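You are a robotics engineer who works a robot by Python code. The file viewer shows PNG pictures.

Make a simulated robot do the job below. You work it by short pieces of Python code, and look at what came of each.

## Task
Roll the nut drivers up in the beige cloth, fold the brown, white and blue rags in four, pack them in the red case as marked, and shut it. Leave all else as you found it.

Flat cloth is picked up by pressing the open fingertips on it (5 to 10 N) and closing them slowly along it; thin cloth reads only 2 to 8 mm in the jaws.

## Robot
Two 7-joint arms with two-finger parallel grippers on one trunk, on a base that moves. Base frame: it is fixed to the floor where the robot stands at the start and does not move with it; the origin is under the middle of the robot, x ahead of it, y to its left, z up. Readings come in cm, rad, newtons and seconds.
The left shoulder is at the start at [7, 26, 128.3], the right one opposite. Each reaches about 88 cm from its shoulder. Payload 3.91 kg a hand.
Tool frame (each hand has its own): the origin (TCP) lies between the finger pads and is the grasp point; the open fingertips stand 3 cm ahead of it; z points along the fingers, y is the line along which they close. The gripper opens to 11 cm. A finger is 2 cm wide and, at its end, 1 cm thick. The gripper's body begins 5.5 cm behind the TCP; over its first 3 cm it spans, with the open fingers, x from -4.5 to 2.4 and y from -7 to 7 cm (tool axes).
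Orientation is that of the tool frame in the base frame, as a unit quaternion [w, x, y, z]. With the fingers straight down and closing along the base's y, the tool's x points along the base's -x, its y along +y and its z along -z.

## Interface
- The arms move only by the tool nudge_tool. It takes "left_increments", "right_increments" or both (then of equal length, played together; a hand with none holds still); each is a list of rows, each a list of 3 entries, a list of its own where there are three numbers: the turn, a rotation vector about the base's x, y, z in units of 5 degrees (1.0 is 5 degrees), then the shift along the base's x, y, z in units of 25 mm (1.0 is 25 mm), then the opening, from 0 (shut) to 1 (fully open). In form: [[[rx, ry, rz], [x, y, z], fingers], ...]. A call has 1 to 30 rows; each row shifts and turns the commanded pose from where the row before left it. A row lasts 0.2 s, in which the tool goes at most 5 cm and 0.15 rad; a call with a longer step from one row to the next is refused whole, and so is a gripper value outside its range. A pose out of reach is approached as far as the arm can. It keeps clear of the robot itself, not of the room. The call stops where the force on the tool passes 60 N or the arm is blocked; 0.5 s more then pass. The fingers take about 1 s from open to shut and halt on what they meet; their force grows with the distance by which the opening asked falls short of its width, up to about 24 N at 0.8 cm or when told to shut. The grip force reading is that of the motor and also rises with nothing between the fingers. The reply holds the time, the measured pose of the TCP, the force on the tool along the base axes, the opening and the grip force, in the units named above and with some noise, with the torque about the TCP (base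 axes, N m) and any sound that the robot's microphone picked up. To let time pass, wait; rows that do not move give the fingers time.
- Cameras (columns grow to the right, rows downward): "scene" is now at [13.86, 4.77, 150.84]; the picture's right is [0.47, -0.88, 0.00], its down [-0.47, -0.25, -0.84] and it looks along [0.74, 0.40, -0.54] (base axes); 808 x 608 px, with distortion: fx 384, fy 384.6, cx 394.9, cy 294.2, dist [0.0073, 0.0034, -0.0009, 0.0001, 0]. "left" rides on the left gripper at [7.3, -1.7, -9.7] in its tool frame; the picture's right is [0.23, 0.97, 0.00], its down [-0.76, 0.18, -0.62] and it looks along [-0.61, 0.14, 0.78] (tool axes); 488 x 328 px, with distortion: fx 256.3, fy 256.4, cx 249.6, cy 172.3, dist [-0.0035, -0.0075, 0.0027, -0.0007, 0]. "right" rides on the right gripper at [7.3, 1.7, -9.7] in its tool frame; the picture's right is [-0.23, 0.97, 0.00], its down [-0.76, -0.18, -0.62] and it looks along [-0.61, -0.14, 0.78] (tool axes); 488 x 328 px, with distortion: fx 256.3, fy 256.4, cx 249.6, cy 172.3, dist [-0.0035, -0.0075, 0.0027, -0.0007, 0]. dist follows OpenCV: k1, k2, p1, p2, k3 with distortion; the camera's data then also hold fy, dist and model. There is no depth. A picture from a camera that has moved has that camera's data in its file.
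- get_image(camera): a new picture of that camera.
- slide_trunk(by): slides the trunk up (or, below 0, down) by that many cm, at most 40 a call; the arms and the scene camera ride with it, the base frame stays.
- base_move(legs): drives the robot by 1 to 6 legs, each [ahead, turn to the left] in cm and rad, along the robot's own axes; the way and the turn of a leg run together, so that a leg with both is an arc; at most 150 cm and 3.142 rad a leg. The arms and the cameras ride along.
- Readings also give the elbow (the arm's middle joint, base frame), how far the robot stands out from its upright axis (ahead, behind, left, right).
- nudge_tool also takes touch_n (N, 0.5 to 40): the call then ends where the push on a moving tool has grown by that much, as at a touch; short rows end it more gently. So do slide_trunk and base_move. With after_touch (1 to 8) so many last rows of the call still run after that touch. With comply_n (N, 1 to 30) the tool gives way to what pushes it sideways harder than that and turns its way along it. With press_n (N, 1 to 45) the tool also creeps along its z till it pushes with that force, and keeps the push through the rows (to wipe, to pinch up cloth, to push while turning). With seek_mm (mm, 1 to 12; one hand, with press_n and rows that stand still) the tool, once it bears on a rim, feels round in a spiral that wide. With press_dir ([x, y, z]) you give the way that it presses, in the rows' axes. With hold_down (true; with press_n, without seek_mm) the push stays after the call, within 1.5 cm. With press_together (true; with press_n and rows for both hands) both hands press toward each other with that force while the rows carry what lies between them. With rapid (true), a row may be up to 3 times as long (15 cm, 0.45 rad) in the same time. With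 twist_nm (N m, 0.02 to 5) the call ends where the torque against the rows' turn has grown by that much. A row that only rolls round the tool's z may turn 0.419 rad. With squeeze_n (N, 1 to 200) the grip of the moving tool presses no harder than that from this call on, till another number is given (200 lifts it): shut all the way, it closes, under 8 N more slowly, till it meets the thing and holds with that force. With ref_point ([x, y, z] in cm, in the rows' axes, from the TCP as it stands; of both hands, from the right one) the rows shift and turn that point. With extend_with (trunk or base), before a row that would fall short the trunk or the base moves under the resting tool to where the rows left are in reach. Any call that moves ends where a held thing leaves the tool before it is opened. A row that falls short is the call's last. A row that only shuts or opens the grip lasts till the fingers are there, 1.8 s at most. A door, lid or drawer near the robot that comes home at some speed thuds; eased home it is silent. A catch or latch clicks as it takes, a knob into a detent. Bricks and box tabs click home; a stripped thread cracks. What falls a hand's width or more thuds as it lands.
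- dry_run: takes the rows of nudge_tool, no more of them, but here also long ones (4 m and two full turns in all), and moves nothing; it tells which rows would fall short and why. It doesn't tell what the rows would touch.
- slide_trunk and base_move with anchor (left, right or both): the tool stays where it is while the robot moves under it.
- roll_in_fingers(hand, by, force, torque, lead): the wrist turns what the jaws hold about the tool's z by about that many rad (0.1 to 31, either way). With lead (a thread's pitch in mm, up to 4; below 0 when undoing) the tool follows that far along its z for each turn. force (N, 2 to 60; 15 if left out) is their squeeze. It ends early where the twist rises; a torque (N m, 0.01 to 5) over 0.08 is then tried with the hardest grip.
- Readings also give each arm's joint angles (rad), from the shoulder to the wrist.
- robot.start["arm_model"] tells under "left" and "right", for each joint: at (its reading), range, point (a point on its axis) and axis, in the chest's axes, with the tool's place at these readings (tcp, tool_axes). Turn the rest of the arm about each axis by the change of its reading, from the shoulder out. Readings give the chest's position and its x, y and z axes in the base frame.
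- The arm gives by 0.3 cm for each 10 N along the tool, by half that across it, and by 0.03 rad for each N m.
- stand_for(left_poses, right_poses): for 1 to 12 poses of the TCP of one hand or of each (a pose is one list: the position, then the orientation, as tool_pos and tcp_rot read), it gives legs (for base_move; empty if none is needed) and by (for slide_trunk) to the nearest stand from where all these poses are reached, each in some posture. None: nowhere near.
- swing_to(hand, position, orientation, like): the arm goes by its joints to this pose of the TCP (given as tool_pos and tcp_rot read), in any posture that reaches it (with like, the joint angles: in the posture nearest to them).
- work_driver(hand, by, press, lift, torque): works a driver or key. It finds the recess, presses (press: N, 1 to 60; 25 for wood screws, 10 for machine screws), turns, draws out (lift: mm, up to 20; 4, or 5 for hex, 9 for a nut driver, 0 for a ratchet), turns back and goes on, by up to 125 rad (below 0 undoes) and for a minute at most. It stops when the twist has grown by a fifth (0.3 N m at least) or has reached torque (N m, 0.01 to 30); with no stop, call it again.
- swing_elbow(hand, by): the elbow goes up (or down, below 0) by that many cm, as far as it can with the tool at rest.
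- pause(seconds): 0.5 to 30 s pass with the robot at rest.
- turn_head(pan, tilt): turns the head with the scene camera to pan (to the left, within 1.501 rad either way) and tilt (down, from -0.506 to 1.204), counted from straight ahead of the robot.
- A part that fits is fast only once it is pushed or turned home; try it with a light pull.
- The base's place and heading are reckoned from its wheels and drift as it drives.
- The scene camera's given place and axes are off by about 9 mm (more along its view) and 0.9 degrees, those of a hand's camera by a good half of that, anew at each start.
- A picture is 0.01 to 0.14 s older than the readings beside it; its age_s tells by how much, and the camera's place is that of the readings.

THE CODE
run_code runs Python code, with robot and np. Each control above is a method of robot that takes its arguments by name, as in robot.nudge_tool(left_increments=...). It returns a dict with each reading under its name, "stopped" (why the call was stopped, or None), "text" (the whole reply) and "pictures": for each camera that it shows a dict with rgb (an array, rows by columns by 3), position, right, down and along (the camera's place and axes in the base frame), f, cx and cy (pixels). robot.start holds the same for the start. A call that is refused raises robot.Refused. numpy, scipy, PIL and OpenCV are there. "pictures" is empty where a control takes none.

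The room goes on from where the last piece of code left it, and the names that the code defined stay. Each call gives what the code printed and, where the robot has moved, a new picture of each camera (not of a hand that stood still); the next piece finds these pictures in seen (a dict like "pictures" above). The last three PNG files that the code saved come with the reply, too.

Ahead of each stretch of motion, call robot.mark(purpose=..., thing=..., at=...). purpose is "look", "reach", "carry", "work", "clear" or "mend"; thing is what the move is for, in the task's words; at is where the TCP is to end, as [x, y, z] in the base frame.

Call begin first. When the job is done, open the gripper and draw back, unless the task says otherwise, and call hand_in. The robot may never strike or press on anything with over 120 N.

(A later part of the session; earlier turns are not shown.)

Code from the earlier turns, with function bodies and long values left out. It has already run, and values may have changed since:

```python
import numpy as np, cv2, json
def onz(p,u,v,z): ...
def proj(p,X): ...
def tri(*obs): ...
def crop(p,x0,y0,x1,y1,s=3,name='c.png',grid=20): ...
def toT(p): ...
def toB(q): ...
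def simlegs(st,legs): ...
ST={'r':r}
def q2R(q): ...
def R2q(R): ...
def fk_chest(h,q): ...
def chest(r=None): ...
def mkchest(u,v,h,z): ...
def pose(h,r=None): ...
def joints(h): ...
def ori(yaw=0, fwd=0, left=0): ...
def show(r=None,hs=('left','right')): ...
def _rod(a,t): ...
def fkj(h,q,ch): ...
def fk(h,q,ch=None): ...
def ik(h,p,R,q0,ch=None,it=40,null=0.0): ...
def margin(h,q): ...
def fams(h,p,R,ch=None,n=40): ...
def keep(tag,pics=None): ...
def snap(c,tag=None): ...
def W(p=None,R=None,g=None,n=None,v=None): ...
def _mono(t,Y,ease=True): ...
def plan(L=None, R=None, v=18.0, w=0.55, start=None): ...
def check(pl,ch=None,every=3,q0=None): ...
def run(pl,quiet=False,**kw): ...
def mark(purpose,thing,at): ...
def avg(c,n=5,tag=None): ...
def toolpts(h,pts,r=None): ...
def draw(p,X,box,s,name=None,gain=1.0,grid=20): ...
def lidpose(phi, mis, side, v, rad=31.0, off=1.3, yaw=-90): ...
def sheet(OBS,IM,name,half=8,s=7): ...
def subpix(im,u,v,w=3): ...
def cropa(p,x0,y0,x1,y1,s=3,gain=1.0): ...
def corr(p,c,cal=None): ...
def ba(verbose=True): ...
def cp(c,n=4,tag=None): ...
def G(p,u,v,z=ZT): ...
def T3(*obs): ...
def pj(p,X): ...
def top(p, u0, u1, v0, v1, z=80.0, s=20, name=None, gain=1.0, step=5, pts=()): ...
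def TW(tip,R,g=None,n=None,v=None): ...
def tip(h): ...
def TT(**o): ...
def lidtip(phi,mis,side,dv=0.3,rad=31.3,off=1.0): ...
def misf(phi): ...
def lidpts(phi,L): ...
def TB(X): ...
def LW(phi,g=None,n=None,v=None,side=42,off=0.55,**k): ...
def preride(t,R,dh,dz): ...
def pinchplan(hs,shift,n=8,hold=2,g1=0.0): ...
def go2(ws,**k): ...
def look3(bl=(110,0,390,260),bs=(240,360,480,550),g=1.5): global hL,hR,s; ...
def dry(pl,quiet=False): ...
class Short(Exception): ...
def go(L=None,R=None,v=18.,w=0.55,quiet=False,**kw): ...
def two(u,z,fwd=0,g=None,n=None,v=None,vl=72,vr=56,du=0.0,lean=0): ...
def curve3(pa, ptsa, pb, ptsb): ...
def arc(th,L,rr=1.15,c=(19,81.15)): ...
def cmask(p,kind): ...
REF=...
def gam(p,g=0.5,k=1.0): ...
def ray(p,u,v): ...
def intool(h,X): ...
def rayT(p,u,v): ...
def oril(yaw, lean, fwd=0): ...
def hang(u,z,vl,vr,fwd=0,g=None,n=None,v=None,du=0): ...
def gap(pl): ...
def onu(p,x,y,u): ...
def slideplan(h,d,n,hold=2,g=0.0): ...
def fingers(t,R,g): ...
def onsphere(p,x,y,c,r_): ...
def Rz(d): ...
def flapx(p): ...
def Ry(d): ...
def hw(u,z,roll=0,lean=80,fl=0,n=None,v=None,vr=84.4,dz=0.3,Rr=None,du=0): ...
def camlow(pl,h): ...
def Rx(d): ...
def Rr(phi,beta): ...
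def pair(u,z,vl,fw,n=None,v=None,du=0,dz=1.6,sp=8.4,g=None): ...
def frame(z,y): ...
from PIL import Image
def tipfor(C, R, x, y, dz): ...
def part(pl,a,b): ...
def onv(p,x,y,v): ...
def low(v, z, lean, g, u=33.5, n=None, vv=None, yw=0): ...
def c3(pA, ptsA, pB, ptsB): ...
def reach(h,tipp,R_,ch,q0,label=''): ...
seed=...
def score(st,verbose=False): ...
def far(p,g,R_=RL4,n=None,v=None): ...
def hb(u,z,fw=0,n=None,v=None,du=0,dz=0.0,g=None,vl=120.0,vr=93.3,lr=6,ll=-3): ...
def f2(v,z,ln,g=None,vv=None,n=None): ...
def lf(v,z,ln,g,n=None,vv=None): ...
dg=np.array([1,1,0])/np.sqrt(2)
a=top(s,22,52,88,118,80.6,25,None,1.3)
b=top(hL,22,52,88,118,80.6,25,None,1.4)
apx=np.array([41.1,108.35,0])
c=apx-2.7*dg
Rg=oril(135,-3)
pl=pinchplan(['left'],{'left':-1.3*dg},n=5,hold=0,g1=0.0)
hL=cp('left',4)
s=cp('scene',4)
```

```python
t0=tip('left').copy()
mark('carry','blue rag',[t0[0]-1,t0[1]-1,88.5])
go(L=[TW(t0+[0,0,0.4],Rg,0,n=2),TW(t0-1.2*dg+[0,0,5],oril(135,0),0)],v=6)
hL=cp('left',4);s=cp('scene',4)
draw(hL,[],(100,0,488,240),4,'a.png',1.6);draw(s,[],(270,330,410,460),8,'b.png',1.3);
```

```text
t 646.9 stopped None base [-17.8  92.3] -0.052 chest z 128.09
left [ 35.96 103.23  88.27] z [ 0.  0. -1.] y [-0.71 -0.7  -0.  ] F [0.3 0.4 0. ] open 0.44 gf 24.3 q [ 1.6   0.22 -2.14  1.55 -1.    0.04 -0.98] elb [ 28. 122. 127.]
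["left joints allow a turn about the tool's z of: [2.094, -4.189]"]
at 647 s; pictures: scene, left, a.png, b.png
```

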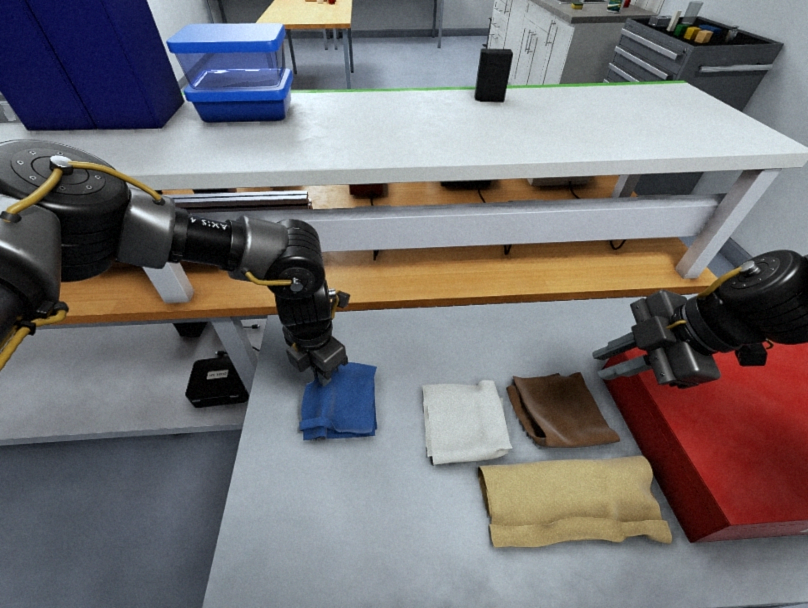

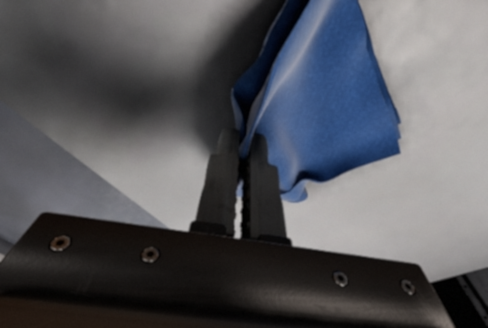

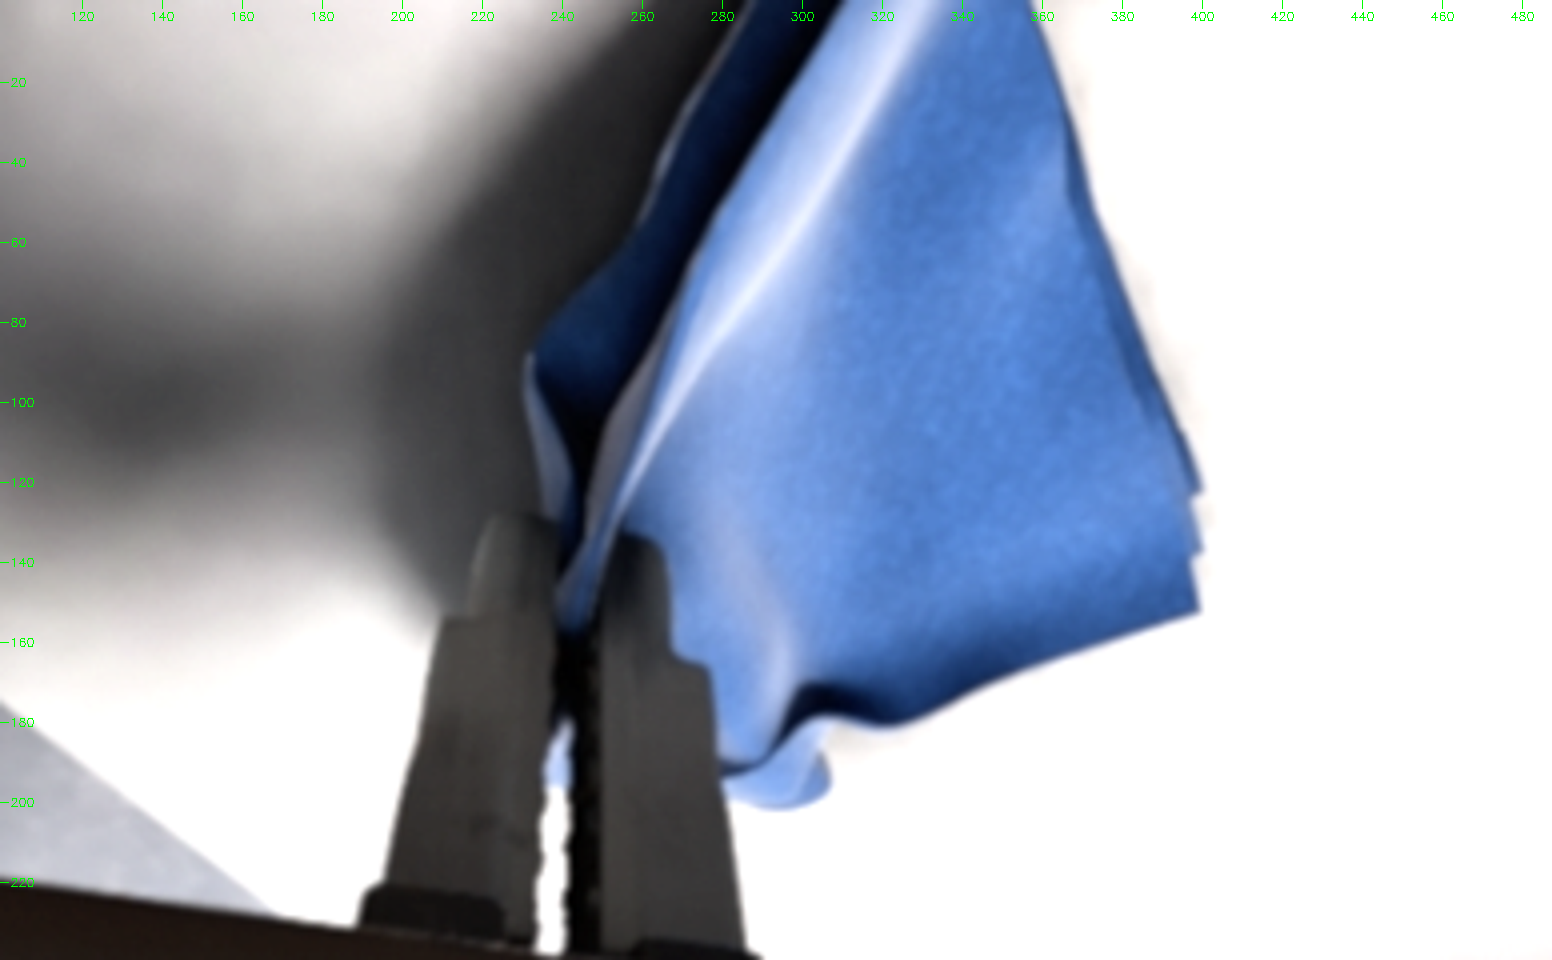

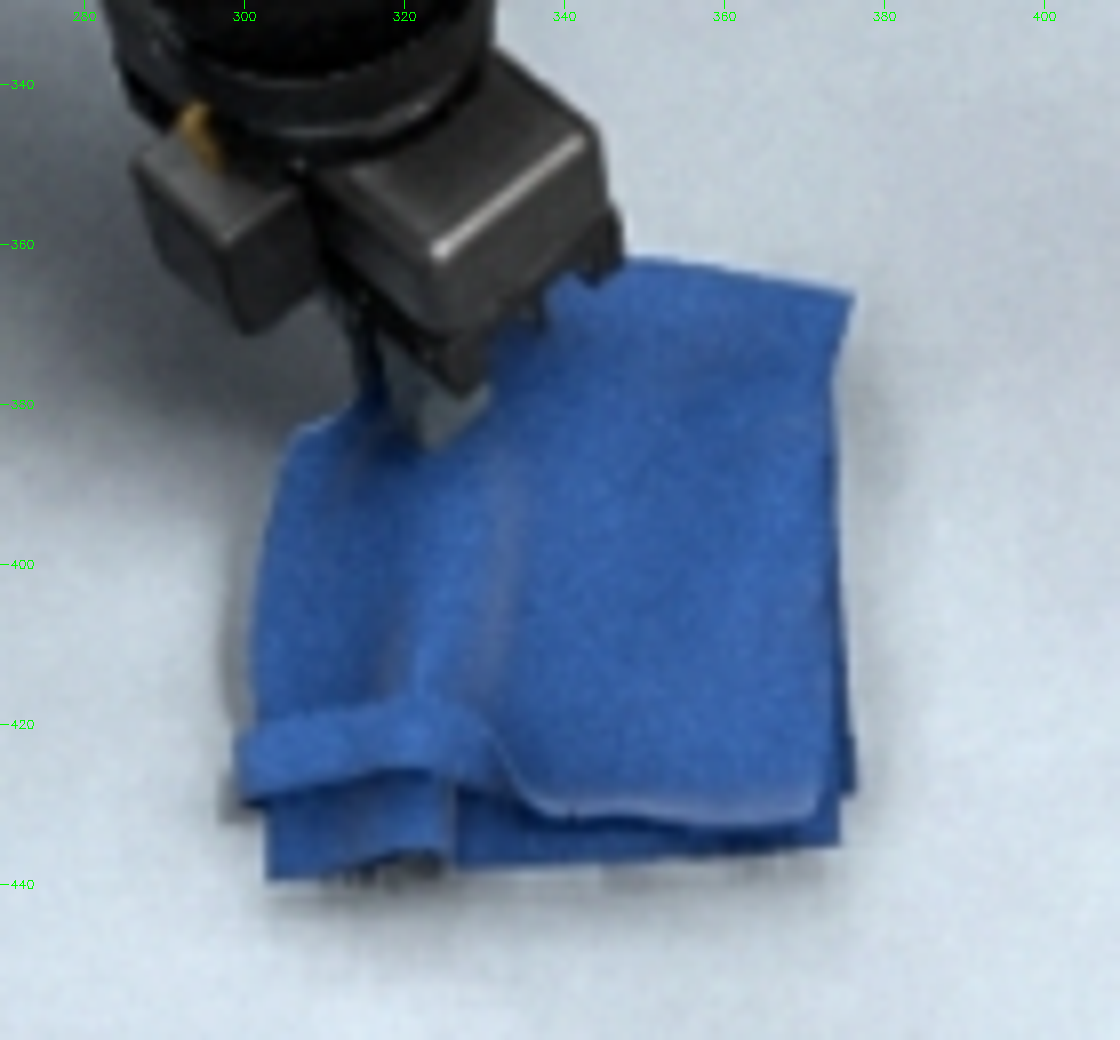

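```python
t0=tip('left').copy()
mark('carry','blue rag',[30,97,104])
go(L=[TW(t0-2.8*dg+[0,0,6],oril(135,0),0),TW(t0-6.5*dg+[0,0,15.5],oril(135,0),0)],v=9)
hL=cp('left',4);s=cp('scene',4)
draw(hL,[],(100,0,488,240),4,'a.png',1.6);draw(s,[],(260,300,400,460),7,'b.png',1.3);
```

```text
t 649.7 stopped None base [-17.8  92.3] -0.052 chest z 128.17
left [ 31.36  98.66 103.78] z [ 0.  0. -1.] y [-0.71 -0.7  -0.  ] F [ 0.2  0.4 -0.5] open 0.44 gf 23.7 q [ 1.87  0.2  -1.95  1.84 -1.19  0.2  -0.69] elb [ 27. 121. 138.]
["left joints allow a turn about the tool's z of: [2.443, -3.665]"]
at 650 s; pictures: scene, left, a.png, b.png
```

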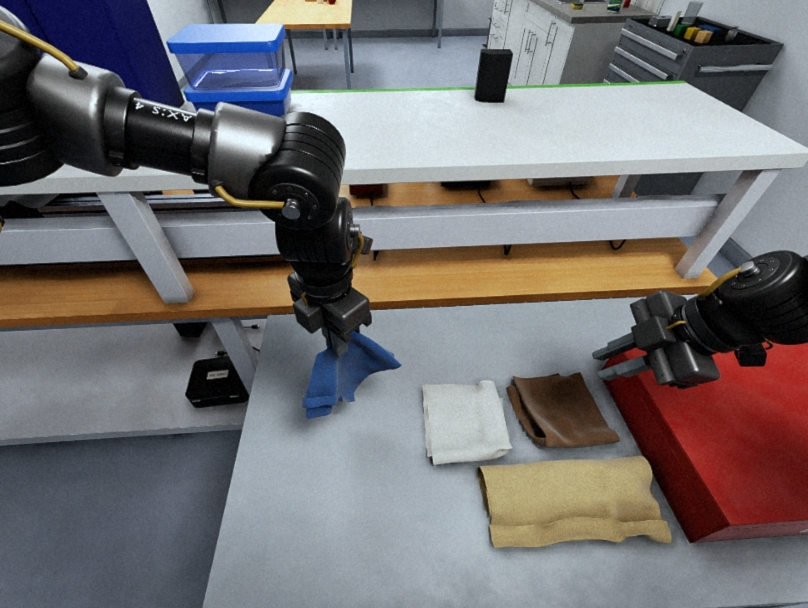

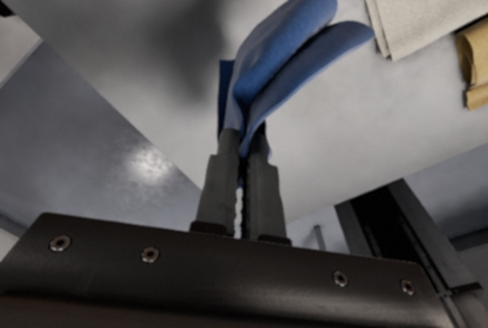

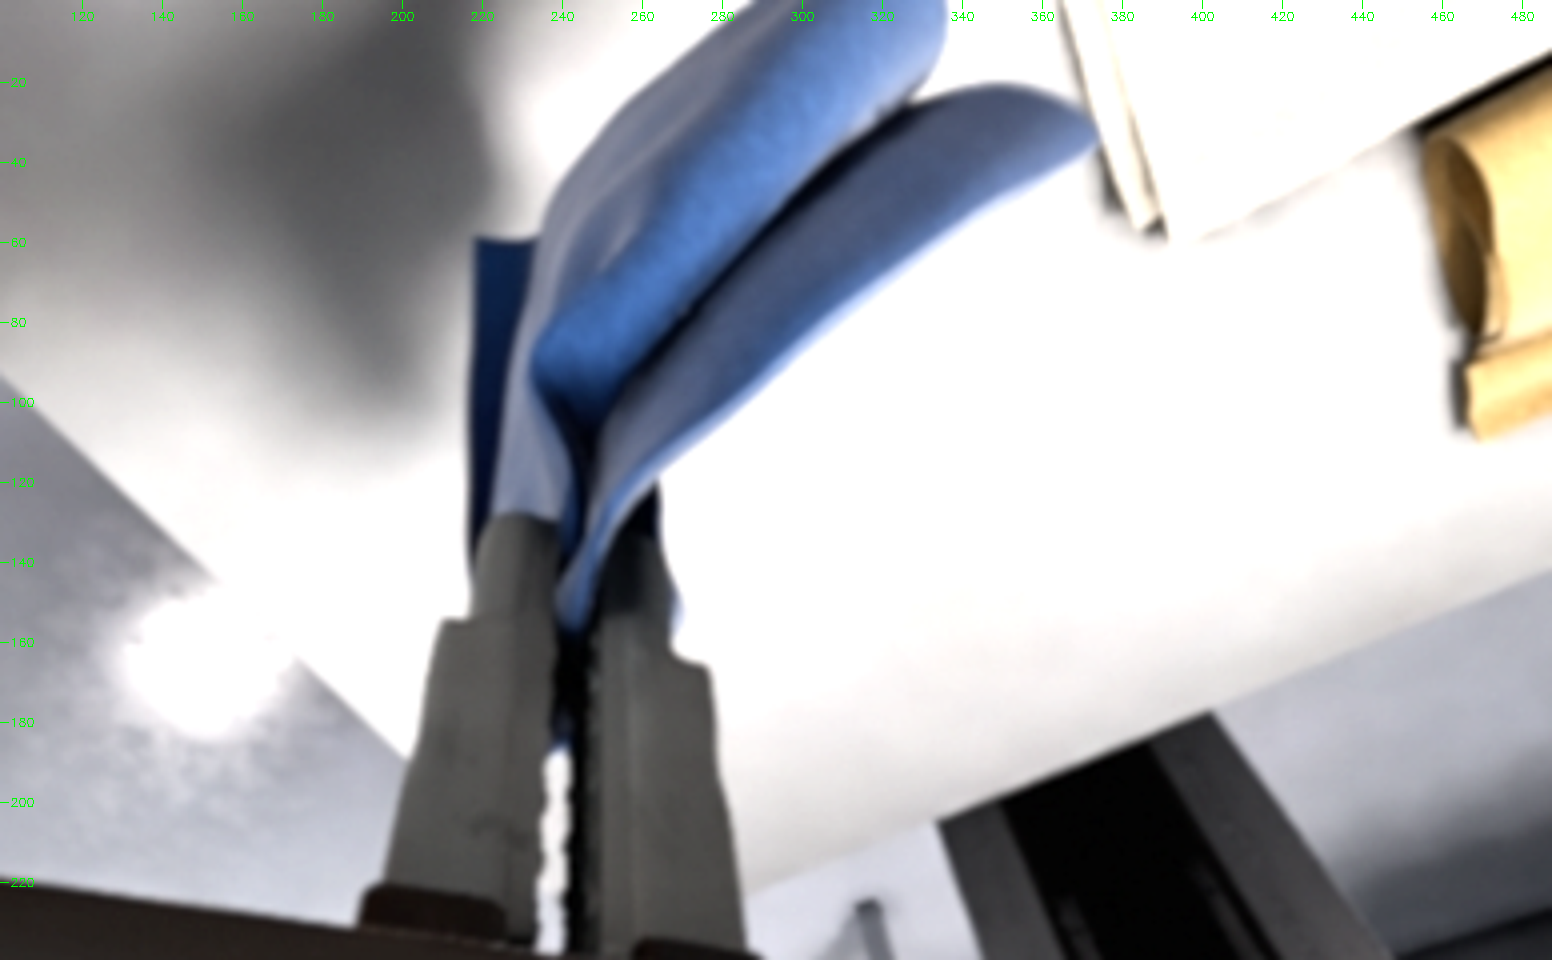

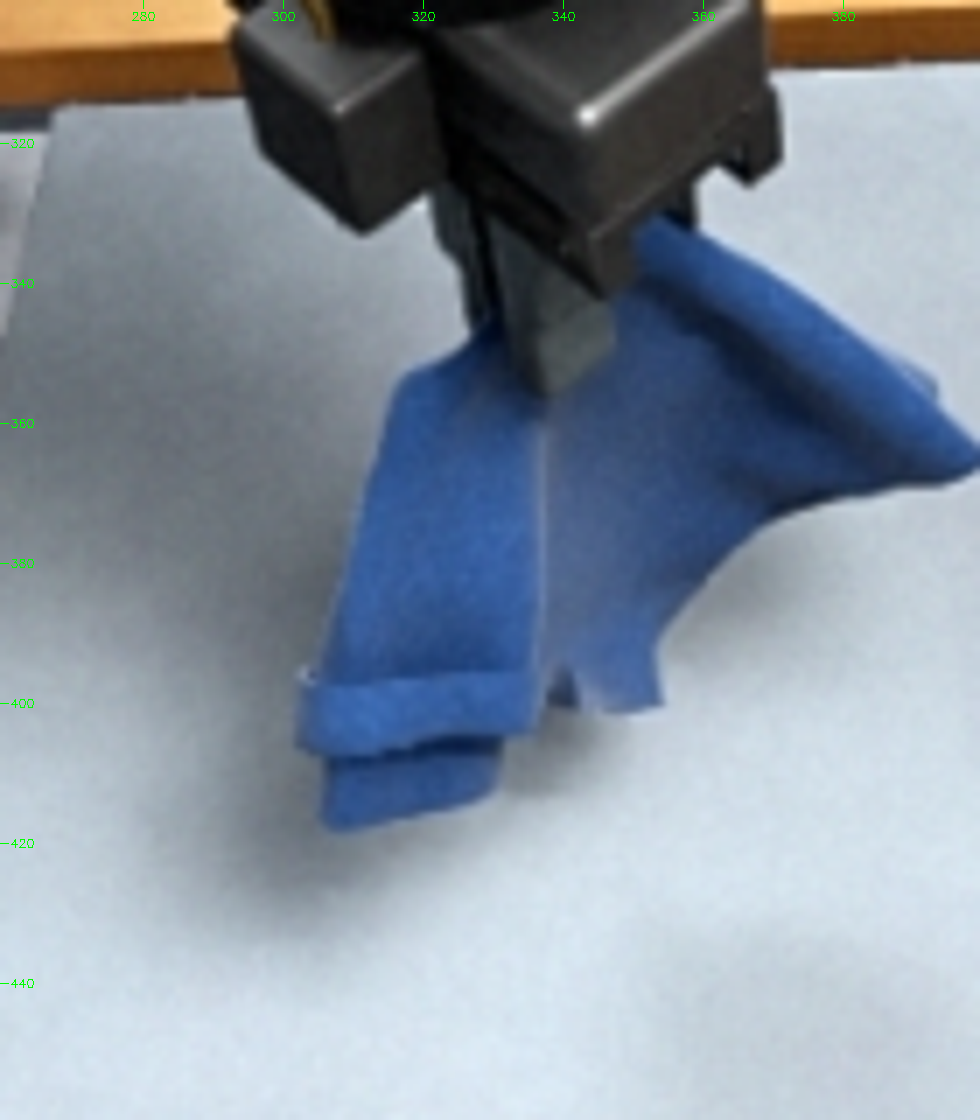

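```python
def oriD(yaw,dvec,lean):
    # hand at this yaw; the fingers lean by 'lean' against the travel direction dvec (toward the free corner)
    d=np.array([dvec[0],dvec[1],0.]);d/=np.linalg.norm(d);return ori(yaw,-lean*d[0],-lean*d[1])
NL=(-1,1);NR=(-1,-1)
setsP={
 'lid':('right',[('c',*lidtip(0,misf(0),42,off=0.85)),('30',*lidtip(30,misf(30),42)),('65',*lidtip(65,misf(65),42)),('o',*lidtip(99,misf(99),42))]),
 'blue':('left',[('hi',(33,36,108),oriD(225,NL,20)),('st',(36,33,96),oriD(225,NL,30)),('end',(24.5,44,80.4),oriD(225,NL,0))]),
 'white':('left',[('pk',(24.3,72.3,80.3),ori(135)),('up',(32,79,104),ori(135)),('st',(36.5,33,96),oriD(135,NR,30)),('end',(24.8,21.5,80.4),ori(135))]),
 'white2':('left',[('pk',(24.3,72.3,80.3),ori(315)),('up',(32,79,104),ori(315)),('st',(36.5,33,96),oriD(315,NR,30)),('end',(24.8,21.5,80.4),ori(315))]),
 'brown':('right',[('pk',(26,62,80.3),ori(-315)),('up',(33,55,106),ori(-315)),('st',(37,20,96),oriD(-225,NR,30)),('end',(25.3,8.5,80.4),ori(-225))]),
 'rollL':('left',[('pk',(16.3,68.3,80.2),ori(90,0,-14)),('pl',(14,33,81),ori(90,0,-14))]),
 'rollR':('right',[('pk',(16.3,58,80.2),ori(-270,0,14)),('pl',(14,22,81),ori(-270,0,14))])}
def score2(st,keys,verbose=False):
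    ch=mkchest(*st);out=[]
    for k in keys:
        h,Ps=setsP[k];q=joints(h)
        for lb,t_,R_ in Ps:
            q,e,er=ik(h,np.array(t_,float)-3*R_[:,2],R_,q,ch,it=60,null=0.25)
            m=margin(h,q)-0.05*(e+20*er);out.append((round(m,2),k+'.'+lb))
            if verbose: print(k,lb,round(e+20*er,2),round(margin(h,q),2),q.round(2),fk(h,q,ch)[2][3].round(0))
    return sorted(out)[:5]
print(chest())
for st in [(-20,52,-0.3,136),(-20,48,-0.2,136),(-20,44,-0.1,136),(-20,42,0,136),(-18,48,-0.3,134),(-20,56,-0.45,136),(-17,44,-0.1,134)]:
    print(st,score2(st,['lid','blue','white','brown','rollL','rollR']))
```

```text
(array([-17.61265815,  92.20922282, 128.17      ]), array([[ 9.98737542e-01,  5.03984412e-02,  2.36328843e-04],
       [-5.03984412e-02,  9.98737542e-01, -2.10115868e-04],
       [-3.00000000e-04,  2.00000000e-04,  1.00000000e+00]]))
(-20, 52, -0.3, 136) [(np.float64(-0.81), 'white.end'), (np.float64(-0.49), 'brown.up'), (np.float64(-0.41), 'brown.pk'), (np.float64(-0.19), 'white.st'), (np.float64(0.04), 'brown.st')]
(-20, 48, -0.2, 136) [(np.float64(-0.86), 'white.end'), (np.float64(-0.41), 'brown.pk'), (np.float64(-0.19), 'white.st'), (np.float64(-0.18), 'brown.up'), (np.float64(0.1), 'lid.30')]
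(-20, 44, -0.1, 136) [(np.float64(-0.44), 'brown.pk'), (np.float64(-0.34), 'white.end'), (np.float64(-0.2), 'white.st'), (np.float64(-0.15), 'brown.up'), (np.float64(-0.0), 'lid.30')]
(-20, 42, 0, 136) [(np.float64(-0.77), 'brown.pk'), (np.float64(-0.53), 'white.end'), (np.float64(-0.26), 'white.st'), (np.float64(-0.09), 'lid.30'), (np.float64(-0.05), 'brown.up')]
(-18, 48, -0.3, 134) [(np.float64(-0.65), 'brown.up'), (np.float64(-0.5), 'brown.pk'), (np.float64(-0.06), 'white.end'), (np.float64(-0.05), 'white.st'), (np.float64(0.04), 'brown.st')]
(-20, 56, -0.45, 136) [(np.float64(-0.64), 'brown.up'), (np.float64(-0.48), 'brown.pk'), (np.float64(-0.42), 'white.end'), (np.float64(-0.11), 'white.st'), (np.float64(0.03), 'lid.o')]
(-17, 44, -0.1, 134) [(np.float64(-0.63), 'brown.pk'), (np.float64(-0.32), 'white.end'), (np.float64(-0.2), 'white.st'), (np.float64(-0.17), 'lid.30'), (np.float64(-0.1), 'brown.up')]
at 650 s; pictures: none, as the robot has not moved
```

```python
setsP.update({
 'whiteNL':('left',[('pk',(24.3,72.3,80.3),ori(315)),('up',(32,79,104),ori(315)),('mid',(30,45,108),ori(260,5,-5)),('st',(36.5,20.5,96),oriD(225,NL,30)),('end',(24.8,31,80.4),ori(225))]),
 'brownL':('left',[('pk',(26,62,80.3),ori(225)),('up',(33,55,106),ori(225)),('st',(37,7.5,96),oriD(225,NL,30)),('end',(25.3,18,80.4),ori(225))]),
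 'brownRpk':('right',[('pk',(26,62,80.3),ori(-315)),('up',(33,55,104),oriD(-315,NL,5))]),
 'brownRlay':('right',[('st',(37,20,96),oriD(-225,NR,30)),('end',(25.3,8.5,80.4),ori(-225))]),
 'brownRpk2':('right',[('pk',(26,62,80.3),ori(-135)),('up',(33,55,104),oriD(-135,NL,5))]),})
for st in [(-20,52,-0.3,136),(-18,50,-0.3,134),(-18,50,-0.6,134),(-18,50,0,134)]:
    print(st);score2(st,['blue','whiteNL','brownL','brownRpk','brownRpk2','brownRlay'],True)
```

```text
(-20, 52, -0.3, 136)
blue hi 0.0 0.36 [ 1.78  0.11 -1.88  1.73 -1.11 -0.16  1.13] [ 30.  65. 143.]
blue st 0.0 0.43 [ 1.29  0.16 -1.62  1.52 -1.04 -0.64  0.67] [ 30.  67. 125.]
blue end 0.0 0.3 [ 1.14  0.1  -1.85  1.36 -1.17 -0.36  0.77] [ 27.  65. 119.]
whiteNL pk 14.28 0.04 [ 1.28  0.26 -2.53  2.13 -1.29 -0.93 -2.96] [ 30.  72. 123.]
whiteNL up 16.81 0.04 [ 1.84  0.51 -2.43  2.47 -1.43 -0.55 -2.96] [ 31.  81. 143.]
whiteNL mid 20.74 0.04 [ 1.94 -0.36 -2.41  2.47 -1.43 -0.85 -2.96] [ 22.  50. 146.]
whiteNL st 41.22 0.04 [ 1.38 -0.36 -2.53  1.76 -1.43 -1.56 -2.96] [ 22.  50. 127.]
whiteNL end 43.27 0.04 [ 1.23 -0.36 -2.53  1.99 -1.43 -1.29 -2.96] [ 20.  51. 122.]
brownL pk 0.0 0.35 [ 1.08  0.58 -1.8   1.72 -1.12 -0.48  0.6 ] [ 27.  84. 120.]
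brownL up 0.0 0.29 [ 1.84  0.42 -2.02  1.89 -1.17  0.13  0.95] [ 31.  77. 144.]
brownL st 21.56 0.04 [ 1.14 -0.36 -0.78  0.42 -0.97 -0.97 -0.09] [ 21.  50. 123.]
brownL end 20.51 0.04 [ 0.95 -0.36 -0.67  0.2  -1.13 -1.04 -0.14] [ 18.  51. 118.]
brownRpk pk 8.99 0.04 [ 0.57 -0.36 -0.96  0.88 -0.97 -1.24  0.91] [  3.  34. 108.]
brownRpk up 8.98 0.04 [ 0.76 -0.36 -1.11  1.39  0.8  -1.97 -0.68] [  7.  33. 112.]
brownRpk2 pk 8.73 0.04 [ 0.44 -0.36 -0.86  1.   -0.64 -1.36 -2.64] [ -1.  35. 106.]
brownRpk2 up 14.05 0.04 [ 0.54 -0.36 -0.7   1.57 -0.45 -1.9  -2.96] [  2.  34. 107.]
brownRlay st 0.0 0.56 [ 1.28  0.52 -1.53  1.35 -0.9  -0.06 -0.35] [  6.  -0. 126.]
brownRlay end 0.0 0.36 [ 1.13  0.45 -1.68  1.05 -1.11 -0.19 -0.51] [  5.   2. 121.]
(-18, 50, -0.3, 134)
blue hi 0.0 0.36 [ 1.85  0.14 -1.9   1.87 -1.1  -0.15  1.23] [ 32.  64. 144.]
blue st 0.0 0.4 [ 1.38  0.19 -1.72  1.68 -1.07 -0.63  0.86] [ 33.  66. 127.]
blue end 0.0 0.3 [ 1.2   0.14 -1.92  1.56 -1.17 -0.36  0.92] [ 30.  65. 119.]
whiteNL pk 12.8 0.04 [ 1.29  0.33 -2.53  2.23 -1.33 -0.97 -2.96] [ 32.  73. 121.]
whiteNL up 17.24 0.04 [ 1.88  0.52 -2.44  2.47 -1.43 -0.46 -2.96] [ 33.  79. 142.]
whiteNL mid 19.42 0.04 [ 1.97 -0.36 -2.33  2.47 -1.43 -0.72 -2.96] [ 23.  48. 145.]
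whiteNL st 38.9 0.04 [ 1.42 -0.36 -2.53  1.84 -1.43 -1.55 -2.96] [ 24.  48. 126.]
whiteNL end 42.72 0.04 [ 1.17 -0.36 -2.53  2.03 -1.43 -1.31 -2.96] [ 21.  49. 118.]
brownL pk 0.0 0.33 [ 1.12  0.64 -1.84  1.87 -1.14 -0.5   0.69] [ 30.  84. 119.]
brownL up 0.0 0.29 [ 1.9   0.48 -2.02  2.02 -1.18  0.14  1.02] [ 33.  77. 144.]
brownL st 12.45 0.04 [ 1.16 -0.36 -1.07  0.56 -0.98 -0.82  0.05] [ 22.  48. 122.]
brownL end 6.96 0.04 [ 0.68 -0.36 -0.78  0.8  -0.87 -1.2  -0.38] [ 14.  51. 109.]
brownRpk pk 13.17 0.04 [ 0.59 -0.36 -0.88  0.84 -1.24 -1.3   1.13] [  5.  32. 106.]
brownRpk up 6.5 0.04 [ 1.56 -0.36 -1.57  1.18 -1.43 -0.11  2.01] [ 19.  28. 133.]
brownRpk2 pk 13.78 0.04 [ 0.59 -0.36 -0.84  0.9  -1.24 -1.35 -1.96] [  6.  32. 107.]
brownRpk2 up 6.51 0.04 [ 1.56 -0.36 -1.57  1.18 -1.43 -0.11 -1.13] [ 19.  28. 133.]
brownRlay st 0.0 0.55 [ 1.31  0.55 -1.55  1.51 -0.92 -0.11 -0.23] [  7.  -3. 125.]
brownRlay end 0.0 0.35 [ 1.19  0.5  -1.75  1.27 -1.12 -0.21 -0.34] [  7.  -1. 120.]
(-18, 50, -0.6, 134)
blue hi 0.0 0.3 [ 1.92  0.47 -1.99  2.2  -1.16 -0.25  1.5 ] [ 38.  61. 145.]
blue st 0.0 0.35 [ 1.44  0.52 -1.84  2.   -1.12 -0.73  1.18] [ 40.  62. 129.]
blue end 0.0 0.31 [ 1.16  0.48 -1.9   1.85 -1.15 -0.49  1.14] [ 37.  62. 119.]
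whiteNL pk 10.52 0.04 [ 1.08  0.73 -2.38  2.33 -1.43 -1.14 -2.96] [ 36.  73. 118.]
whiteNL up 20.27 0.04 [ 1.86  0.9  -2.53  2.47 -1.43 -0.39 -2.96] [ 39.  77. 139.]
whiteNL mid 18.07 0.04 [ 1.91 -0.09 -2.28  2.47 -1.43 -0.41 -2.96] [ 29.  43. 145.]
whiteNL st 32.43 0.04 [ 1.53 -0.36 -2.53  2.02 -1.43 -1.09 -2.96] [ 23.  36. 130.]
whiteNL end 34.86 0.04 [ 1.24 -0.36 -2.53  2.11 -1.43 -1.01 -2.96] [ 20.  37. 120.]
brownL pk 0.0 0.38 [ 0.86  1.01 -1.66  2.08 -1.08 -0.65  0.74] [ 34.  83. 119.]
brownL up 0.0 0.18 [ 1.96  0.9  -2.06  2.33 -1.28  0.05  1.19] [ 38.  77. 142.]
brownL st 0.0 0.31 [ 1.29 -0.09 -1.45  0.9  -1.05 -0.64  0.56] [ 29.  42. 124.]
brownL end 0.0 0.19 [ 1.08 -0.21 -1.47  0.59 -1.26 -0.43  0.52] [ 23.  40. 117.]
brownRpk pk 16.5 0.04 [ 0.19 -0.36 -1.19  1.26 -0.12 -1.46 -0.03] [-12.  34. 100.]
brownRpk up 20.99 0.04 [ 0.49 -0.36 -1.21  1.65  0.16 -1.77 -0.26] [ -4.  28. 104.]
brownRpk2 pk 16.73 0.04 [ 0.27 -0.36 -1.12  1.24 -0.44 -1.27 -2.96] [ -9.  32. 101.]
brownRpk2 up 21.79 0.04 [ 0.5  -0.36 -1.11  1.6  -0.34 -1.63 -2.96] [ -3.  28. 104.]
brownRlay st 0.0 0.47 [ 1.36  0.07 -1.61  1.04 -0.94  0.07 -0.44] [  4.   4. 126.]
brownRlay end 0.0 0.29 [ 1.18 -0.02 -1.71  0.65 -1.18 -0.13 -0.72] [  4.   8. 119.]
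(-18, 50, 0, 134)
blue hi 0.0 0.21 [ 1.79 -0.19 -1.81  1.51 -1.09 -0.05  0.94] [ 25.  66. 141.]
blue st 0.0 0.25 [ 1.28 -0.15 -1.57  1.31 -1.05 -0.58  0.46] [ 24.  67. 123.]
blue end 0.0 0.21 [ 1.15 -0.19 -1.85  1.17 -1.23 -0.31  0.59] [ 22.  66. 118.]
whiteNL pk 0.0 0.31 [ 1.14  0.55 -1.81  1.73 -1.15 -0.44  1.92] [ 19.  93. 119.]
whiteNL up 0.0 0.24 [ 1.84  0.68 -2.03  1.9  -1.23  0.11  1.98] [ 19.  98. 141.]
whiteNL mid 0.0 0.32 [ 1.89 -0.08 -1.9   1.68 -1.11  0.18  1.6 ] [ 25.  70. 145.]
whiteNL st 7.82 0.04 [ 0.95 -0.36 -1.    0.95 -0.92 -1.01 -0.23] [ 18.  60. 115.]
whiteNL end 6.83 0.04 [ 0.87 -0.36 -1.32  0.73 -1.28 -0.76  0.11] [ 16.  60. 113.]
brownL pk 0.0 0.32 [ 1.2   0.27 -1.89  1.58 -1.15 -0.36  0.51] [ 23.  83. 120.]
brownL up 0.0 0.32 [ 1.87  0.08 -2.    1.66 -1.14  0.26  0.79] [ 26.  76. 144.]
brownL st 18.37 0.04 [ 0.96 -0.36 -1.37  0.92 -0.61 -0.62 -0.2 ] [ 18.  60. 115.]
brownL end 18.16 0.04 [ 0.67 -0.36 -1.06  0.86 -0.97 -1.08 -0.2 ] [ 12.  60. 108.]
brownRpk pk 0.09 0.04 [ 0.85 -0.36 -1.12  0.69 -1.35 -0.94  1.56] [ 16.  40. 112.]
brownRpk up 0.0 0.18 [ 1.79 -0.22 -1.96  1.37 -1.25  0.23  2.37] [ 25.  35. 141.]
brownRpk2 pk 0.09 0.04 [ 0.87 -0.36 -1.16  0.69 -1.35 -0.9  -1.56] [ 16.  40. 113.]
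brownRpk2 up 0.0 0.17 [ 1.82 -0.23 -2.01  1.38 -1.19  0.27 -0.74] [ 24.  35. 142.]
brownRlay st 0.0 0.59 [ 1.18  1.02 -1.45  1.84 -0.88 -0.22 -0.12] [ 10.  -7. 126.]
brownRlay end 0.0 0.39 [ 1.03  0.95 -1.62  1.6  -1.07 -0.32 -0.21] [ 10.  -5. 121.]
at 650 s; pictures: none, as the robot has not moved
```

```python
seeds={'lid':[1.5,0.5,-1.8,1.6,-1.0,0,0.5],'blue':[1.78,0.11,-1.88,1.73,-1.11,-0.16,1.13],'whiteNL':[1.14,0.55,-1.81,1.73,-1.15,-0.44,1.92],'brownL':[1.12,0.64,-1.84,1.87,-1.14,-0.5,0.69],'rollL':[1.2,0.5,-1.9,1.9,-1.1,-0.4,-1.5],'rollR':[1.2,-0.1,-1.8,1.2,-1.1,-0.4,1.2]}
def score2(st,keys,verbose=False):
    ch=mkchest(*st);out=[]
    for k in keys:
        h,Ps=setsP[k];q=seeds.get(k,joints(h))
        for lb,t_,R_ in Ps:
            q,e,er=ik(h,np.array(t_,float)-3*R_[:,2],R_,q,ch,it=60,null=0.25)
            m=margin(h,q)-0.05*(e+20*er);out.append((float(round(m,2)),k+'.'+lb))
            if verbose: print(k,lb,round(e+20*er,2),round(margin(h,q),2),q.round(2),fk(h,q,ch)[2][3].round(0))
    return sorted(out)[:5]
for st in [(-20,52,-0.3,136),(-20,52,-0.15,136),(-20,52,-0.6,136),(-19,52,-0.65,134)]:
    print(st);score2(st,['lid','rollL','rollR','whiteNL','brownL'],True)
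st0=tuple(ST['r']['robot x, y, heading']);simlegs(st0,[[-3,-0.4],[0,-1.13],[33,0],[8,1.28]])
print(seed)
```

```text
(-20, 52, -0.3, 136)
lid c 0.0 0.83 [ 0.13  0.91 -1.36  1.68  0.4   0.57 -0.96] [-25.  -3. 111.]
lid 30 0.0 0.2 [ 0.45  1.17 -1.12  2.32 -0.21 -0.13 -0.3 ] [-23. -10. 121.]
lid 65 0.0 0.58 [ 1.48  0.8  -1.41  1.93 -0.89  0.23  0.71] [ -1.  -7. 134.]
lid o 0.0 0.35 [ 1.76  0.06 -2.21  0.61 -0.63  1.26  0.81] [ 15.  14. 141.]
rollL pk 0.0 0.46 [ 0.63  0.97 -1.49  2.05 -0.81 -0.64 -2.16] [ 17.  99. 117.]
rollL pl 0.0 0.38 [ 0.95 -0.02 -1.69  1.46 -1.08 -0.62 -1.56] [ 23.  62. 114.]
rollR pk 0.0 0.16 [ 0.86 -0.24 -1.62  1.17 -1.15 -0.55  0.92] [  9.  29. 112.]
rollR pl 0.0 0.44 [ 1.    0.62 -1.65  1.67 -1.03 -0.3   0.62] [ -1.  -2. 118.]
whiteNL pk 0.0 0.36 [ 0.92  0.86 -1.64  1.85 -1.1  -0.55  1.96] [ 23.  94. 119.]
whiteNL up 0.0 0.15 [ 1.82  1.09 -2.02  2.09 -1.32 -0.01  2.07] [ 23. 100. 140.]
whiteNL mid 0.0 0.33 [ 1.86  0.22 -1.95  1.89 -1.14  0.06  1.78] [ 31.  69. 146.]
whiteNL st 0.0 0.22 [ 1.2  -0.18 -1.41  0.95 -0.98 -0.66  0.32] [ 24.  55. 123.]
whiteNL end 0.0 0.12 [ 0.93 -0.28 -1.21  0.6  -1.25 -0.76  0.15] [ 18.  54. 115.]
brownL pk 0.0 0.35 [ 1.08  0.58 -1.8   1.72 -1.12 -0.48  0.6 ] [ 27.  84. 120.]
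brownL up 0.0 0.29 [ 1.84  0.42 -2.02  1.89 -1.17  0.13  0.95] [ 31.  77. 144.]
brownL st 21.56 0.04 [ 1.14 -0.36 -0.78  0.42 -0.97 -0.97 -0.09] [ 21.  50. 123.]
brownL end 20.51 0.04 [ 0.95 -0.36 -0.67  0.2  -1.13 -1.04 -0.14] [ 18.  51. 118.]
(-20, 52, -0.15, 136)
lid c 0.0 0.81 [-0.03  0.97 -1.32  1.7   0.6   0.58 -0.94] [-21.  -4. 112.]
lid 30 0.0 0.13 [ 0.23  1.35 -1.11  2.39  0.06 -0.12 -0.39] [-19. -11. 125.]
lid 65 0.0 0.43 [ 1.4   1.03 -1.31  2.08 -0.91  0.19  0.76] [ -0.  -9. 133.]
lid o 0.0 0.48 [ 1.77  0.36 -1.94  0.87 -0.98  0.98  0.59] [ 17.   9. 142.]
rollL pk 0.0 0.55 [ 0.8   0.8  -1.6   1.96 -0.9  -0.59 -2.14] [ 15.  98. 116.]
rollL pl 0.0 0.24 [ 0.93 -0.16 -1.67  1.3  -1.09 -0.6  -1.73] [ 18.  63. 114.]
rollR pk 0.0 0.3 [ 0.91 -0.1  -1.67  1.34 -1.11 -0.54  1.11] [ 13.  28. 113.]
rollR pl 0.0 0.47 [ 0.9   0.81 -1.57  1.8  -0.99 -0.36  0.65] [  1.  -3. 118.]
whiteNL pk 0.0 0.34 [ 1.03  0.67 -1.72  1.73 -1.13 -0.49  1.91] [ 20.  94. 119.]
whiteNL up 0.0 0.21 [ 1.8   0.84 -2.02  1.96 -1.26  0.04  2.02] [ 21.  99. 141.]
whiteNL mid 0.0 0.34 [ 1.84  0.04 -1.93  1.72 -1.13  0.11  1.65] [ 27.  70. 145.]
whiteNL st 1.12 0.04 [ 1.05 -0.36 -1.14  0.77 -0.82 -0.83 -0.18] [ 19.  56. 120.]
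whiteNL end 5.11 0.04 [ 0.58 -0.36 -0.56  0.81 -0.81 -1.48 -0.69] [ 10.  59. 108.]
brownL pk 0.0 0.33 [ 1.12  0.39 -1.83  1.58 -1.13 -0.41  0.51] [ 24.  83. 120.]
brownL up 0.0 0.31 [ 1.83  0.22 -2.01  1.71 -1.16  0.19  0.84] [ 28.  77. 144.]
brownL st 20.41 0.04 [ 1.12 -0.36 -1.29  0.62 -0.88 -0.65  0.07] [ 19.  56. 122.]
brownL end 16.54 0.04 [ 0.59 -0.36 -0.7   0.75 -0.78 -1.25 -0.61] [  9.  58. 108.]
(-20, 52, -0.6, 136)
lid c 0.0 0.95 [ 0.39  0.71 -1.39  1.56  0.02  0.58 -1.01] [-31.   1. 108.]
lid 30 0.0 0.41 [ 0.72  0.79 -1.16  2.11 -0.56 -0.06 -0.24] [-26.  -5. 115.]
lid 65 0.0 0.59 [ 1.55  0.36 -1.51  1.58 -0.87  0.38  0.57] [ -5.  -3. 136.]
lid o 6.63 0.16 [ 1.74 -0.24 -2.33  0.53 -0.    1.3   1.34] [  7.  15. 140.]
rollL pk 0.0 0.35 [ 0.23  1.24 -1.4   2.17 -0.34 -0.7  -2.31] [ 23.  96. 121.]
rollL pl 0.0 0.4 [ 0.95  0.27 -1.71  1.74 -1.06 -0.72 -1.29] [ 29.  58. 114.]
rollR pk 8.52 0.04 [ 0.69 -0.36 -1.54  0.98 -1.21 -0.62  0.53] [ -2.  28. 110.]
rollR pl 0.0 0.39 [ 1.1   0.22 -1.74  1.34 -1.08 -0.16  0.46] [ -4.   3. 119.]
whiteNL pk 0.0 0.49 [ 0.48  1.21 -1.35  2.03 -0.9  -0.64  1.93] [ 26.  93. 122.]
whiteNL up 0.0 0.22 [-0.14  1.91 -0.36  2.29 -0.97 -0.06  2.05] [ 25.  97. 147.]
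whiteNL mid 2.19 0.04 [-1.11  2.53  0.94  2.24 -0.99 -0.04  1.96] [ 36.  69. 149.]
whiteNL st 27.57 0.04 [-1.11  2.53  0.51  2.02 -0.01 -0.28  0.84] [ 37.  70. 148.]
whiteNL end 36.27 0.04 [-1.11  2.53  0.28  2.14 -0.01 -0.11  0.93] [ 37.  70. 147.]
brownL pk 0.0 0.4 [ 0.85  0.95 -1.63  1.95 -1.06 -0.61  0.67] [ 32.  83. 120.]
brownL up 0.0 0.21 [ 1.88  0.86 -2.05  2.21 -1.26  0.02  1.12] [ 37.  77. 143.]
brownL st 0.0 0.23 [ 1.23 -0.17 -1.31  0.63 -0.9  -0.66  0.24] [ 24.  42. 124.]
brownL end 0.0 0.14 [ 0.8  -0.27 -0.53  0.52 -0.74 -1.26 -0.49] [ 17.  44. 113.]
(-19, 52, -0.65, 134)
lid c 0.0 0.89 [ 0.42  0.71 -1.38  1.63 -0.05  0.54 -1.01] [-32.   1. 106.]
lid 30 0.0 0.38 [ 0.78  0.76 -1.16  2.13 -0.61 -0.06 -0.18] [-26.  -5. 114.]
lid 65 0.0 0.6 [ 1.6   0.31 -1.52  1.57 -0.87  0.42  0.59] [ -5.  -2. 135.]
lid o 6.9 0.04 [ 1.66 -0.36 -2.48  0.26  0.28  1.47  1.57] [  8.  18. 135.]
rollL pk 0.0 0.26 [ 0.12  1.3  -1.37  2.25 -0.24 -0.74 -2.33] [ 26.  96. 121.]
rollL pl 0.0 0.38 [ 1.03  0.29 -1.79  1.85 -1.09 -0.72 -1.1 ] [ 32.  56. 114.]
rollR pk 10.32 0.04 [ 0.59 -0.36 -1.37  1.04 -1.35 -0.75  0.45] [ -4.  28. 106.]
rollR pl 0.0 0.38 [ 1.16  0.19 -1.78  1.39 -1.09 -0.13  0.5 ] [ -4.   3. 118.]
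whiteNL pk 0.0 0.38 [ 0.43  1.29 -1.35  2.13 -0.87 -0.66  1.99] [ 29.  93. 122.]
whiteNL up 0.0 0.15 [ 0.05  2.02 -0.63  2.37 -0.86 -0.04  2.05] [ 25.  95. 149.]
whiteNL mid 0.0 0.04 [-1.1   2.53  1.02  2.32 -1.11 -0.02  2.1 ] [ 38.  66. 147.]
whiteNL st 24.22 0.04 [-1.11  2.53  0.51  2.02 -0.05 -0.29  0.88] [ 38.  67. 146.]
whiteNL end 33.01 0.04 [-1.11  2.53  0.29  2.15 -0.05 -0.11  0.99] [ 39.  67. 145.]
brownL pk 0.0 0.38 [ 0.86  1.02 -1.65  2.07 -1.08 -0.64  0.77] [ 34.  83. 119.]
brownL up 0.0 0.18 [ 1.96  0.93 -2.06  2.31 -1.29  0.05  1.2 ] [ 38.  77. 142.]
brownL st 0.0 0.33 [ 1.29 -0.07 -1.43  0.83 -1.02 -0.63  0.51] [ 28.  42. 124.]
brownL end 0.0 0.19 [ 1.02 -0.21 -1.12  0.46 -1.23 -0.7   0.27] [ 21.  41. 116.]
[-20.7  93. ] -0.452
[-20.7  93. ] -1.582
[-21.1  60. ] -1.582
[-16.7  54. ] -0.302
{'R': array([-0.19,  1.03, -1.25,  1.78,  0.76,  0.55, -0.91]), 'R2': array([ 1.04,  0.01, -1.74,  1.49, -1.11, -0.48,  1.35]), 'R3': array([ 1.05, -0.13, -1.73,  1.26, -1.25, -0.72, -1.7 ]), 'L': array([ 1.3, -0.1, -1.6,  1.2, -1. , -0.3, -0.3]), 'L2': array([ 1.05,  0.57, -1.77,  1.86, -1.03, -0.48, -2.  ])}
at 650 s; pictures: none, as the robot has not moved
```

```python
legs=[[-4,-0.4],[0,-1.13],[34.5,0],[7,1.28]];simlegs(st0,legs)
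mark('carry','blue rag',[30.6,46.6,111.5])
r=robot.slide_trunk(by=7.8);ST['r']=r
r=robot.base_move(legs=legs);ST['r']=r;show()
s=cp('scene',4);hL=cp('left',4)
for k,X in REF.items(): print(k,pj(s,X).round(1))
draw(s,[toB(np.array(x)) for x in REF.values()],(0,150,808,608),2,'a.png',1.1);
```

```text
[-21.6  93.3] -0.452
[-21.6  93.3] -1.582
[-22.   58.8] -1.582
[-18.2  53.5] -0.302
t 657.2 stopped stopped in leg 2: the robot was blocked (the scanner: something stands in the base's way); the commanded pose is now the measured one base [-21.6  93.2] -0.665 chest z 135.91
left [ 22.34  70.27 111.53] z [ 0.  0. -1.] y [-0.99 -0.17  0.  ] F [ 0.3  0.2 -0.3] open 0.42 gf 23.2 q [ 1.88  0.2  -1.96  1.84 -1.18  0.21 -0.69] elb [ 31.  91. 146.]
right [ -4.77  40.58 110.46] z [ 0.43  0.19 -0.88] y [-0.76  0.6  -0.24] F [1.9 0.5 1.5] open 1.89 gf 0.0 q [ 1.94  1.13 -2.17  2.17 -0.79  0.03  0.95] elb [-38.  31. 141.]
['stops so far: 1', "stopped in leg 2: the robot was blocked (the scanner: something stands in the base's way); the commanded pose is now the measured one"]
lidBL [[392.1 306.8]]
lidFL [[489.7 396.3]]
tBL [[ 46.5 448. ]]
rollBL [[328.4 461. ]]
rollFL [[364.4 513.4]]
brownTip [[263.3 528.8]]
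at 657 s; pictures: scene, right, left, a.png
```

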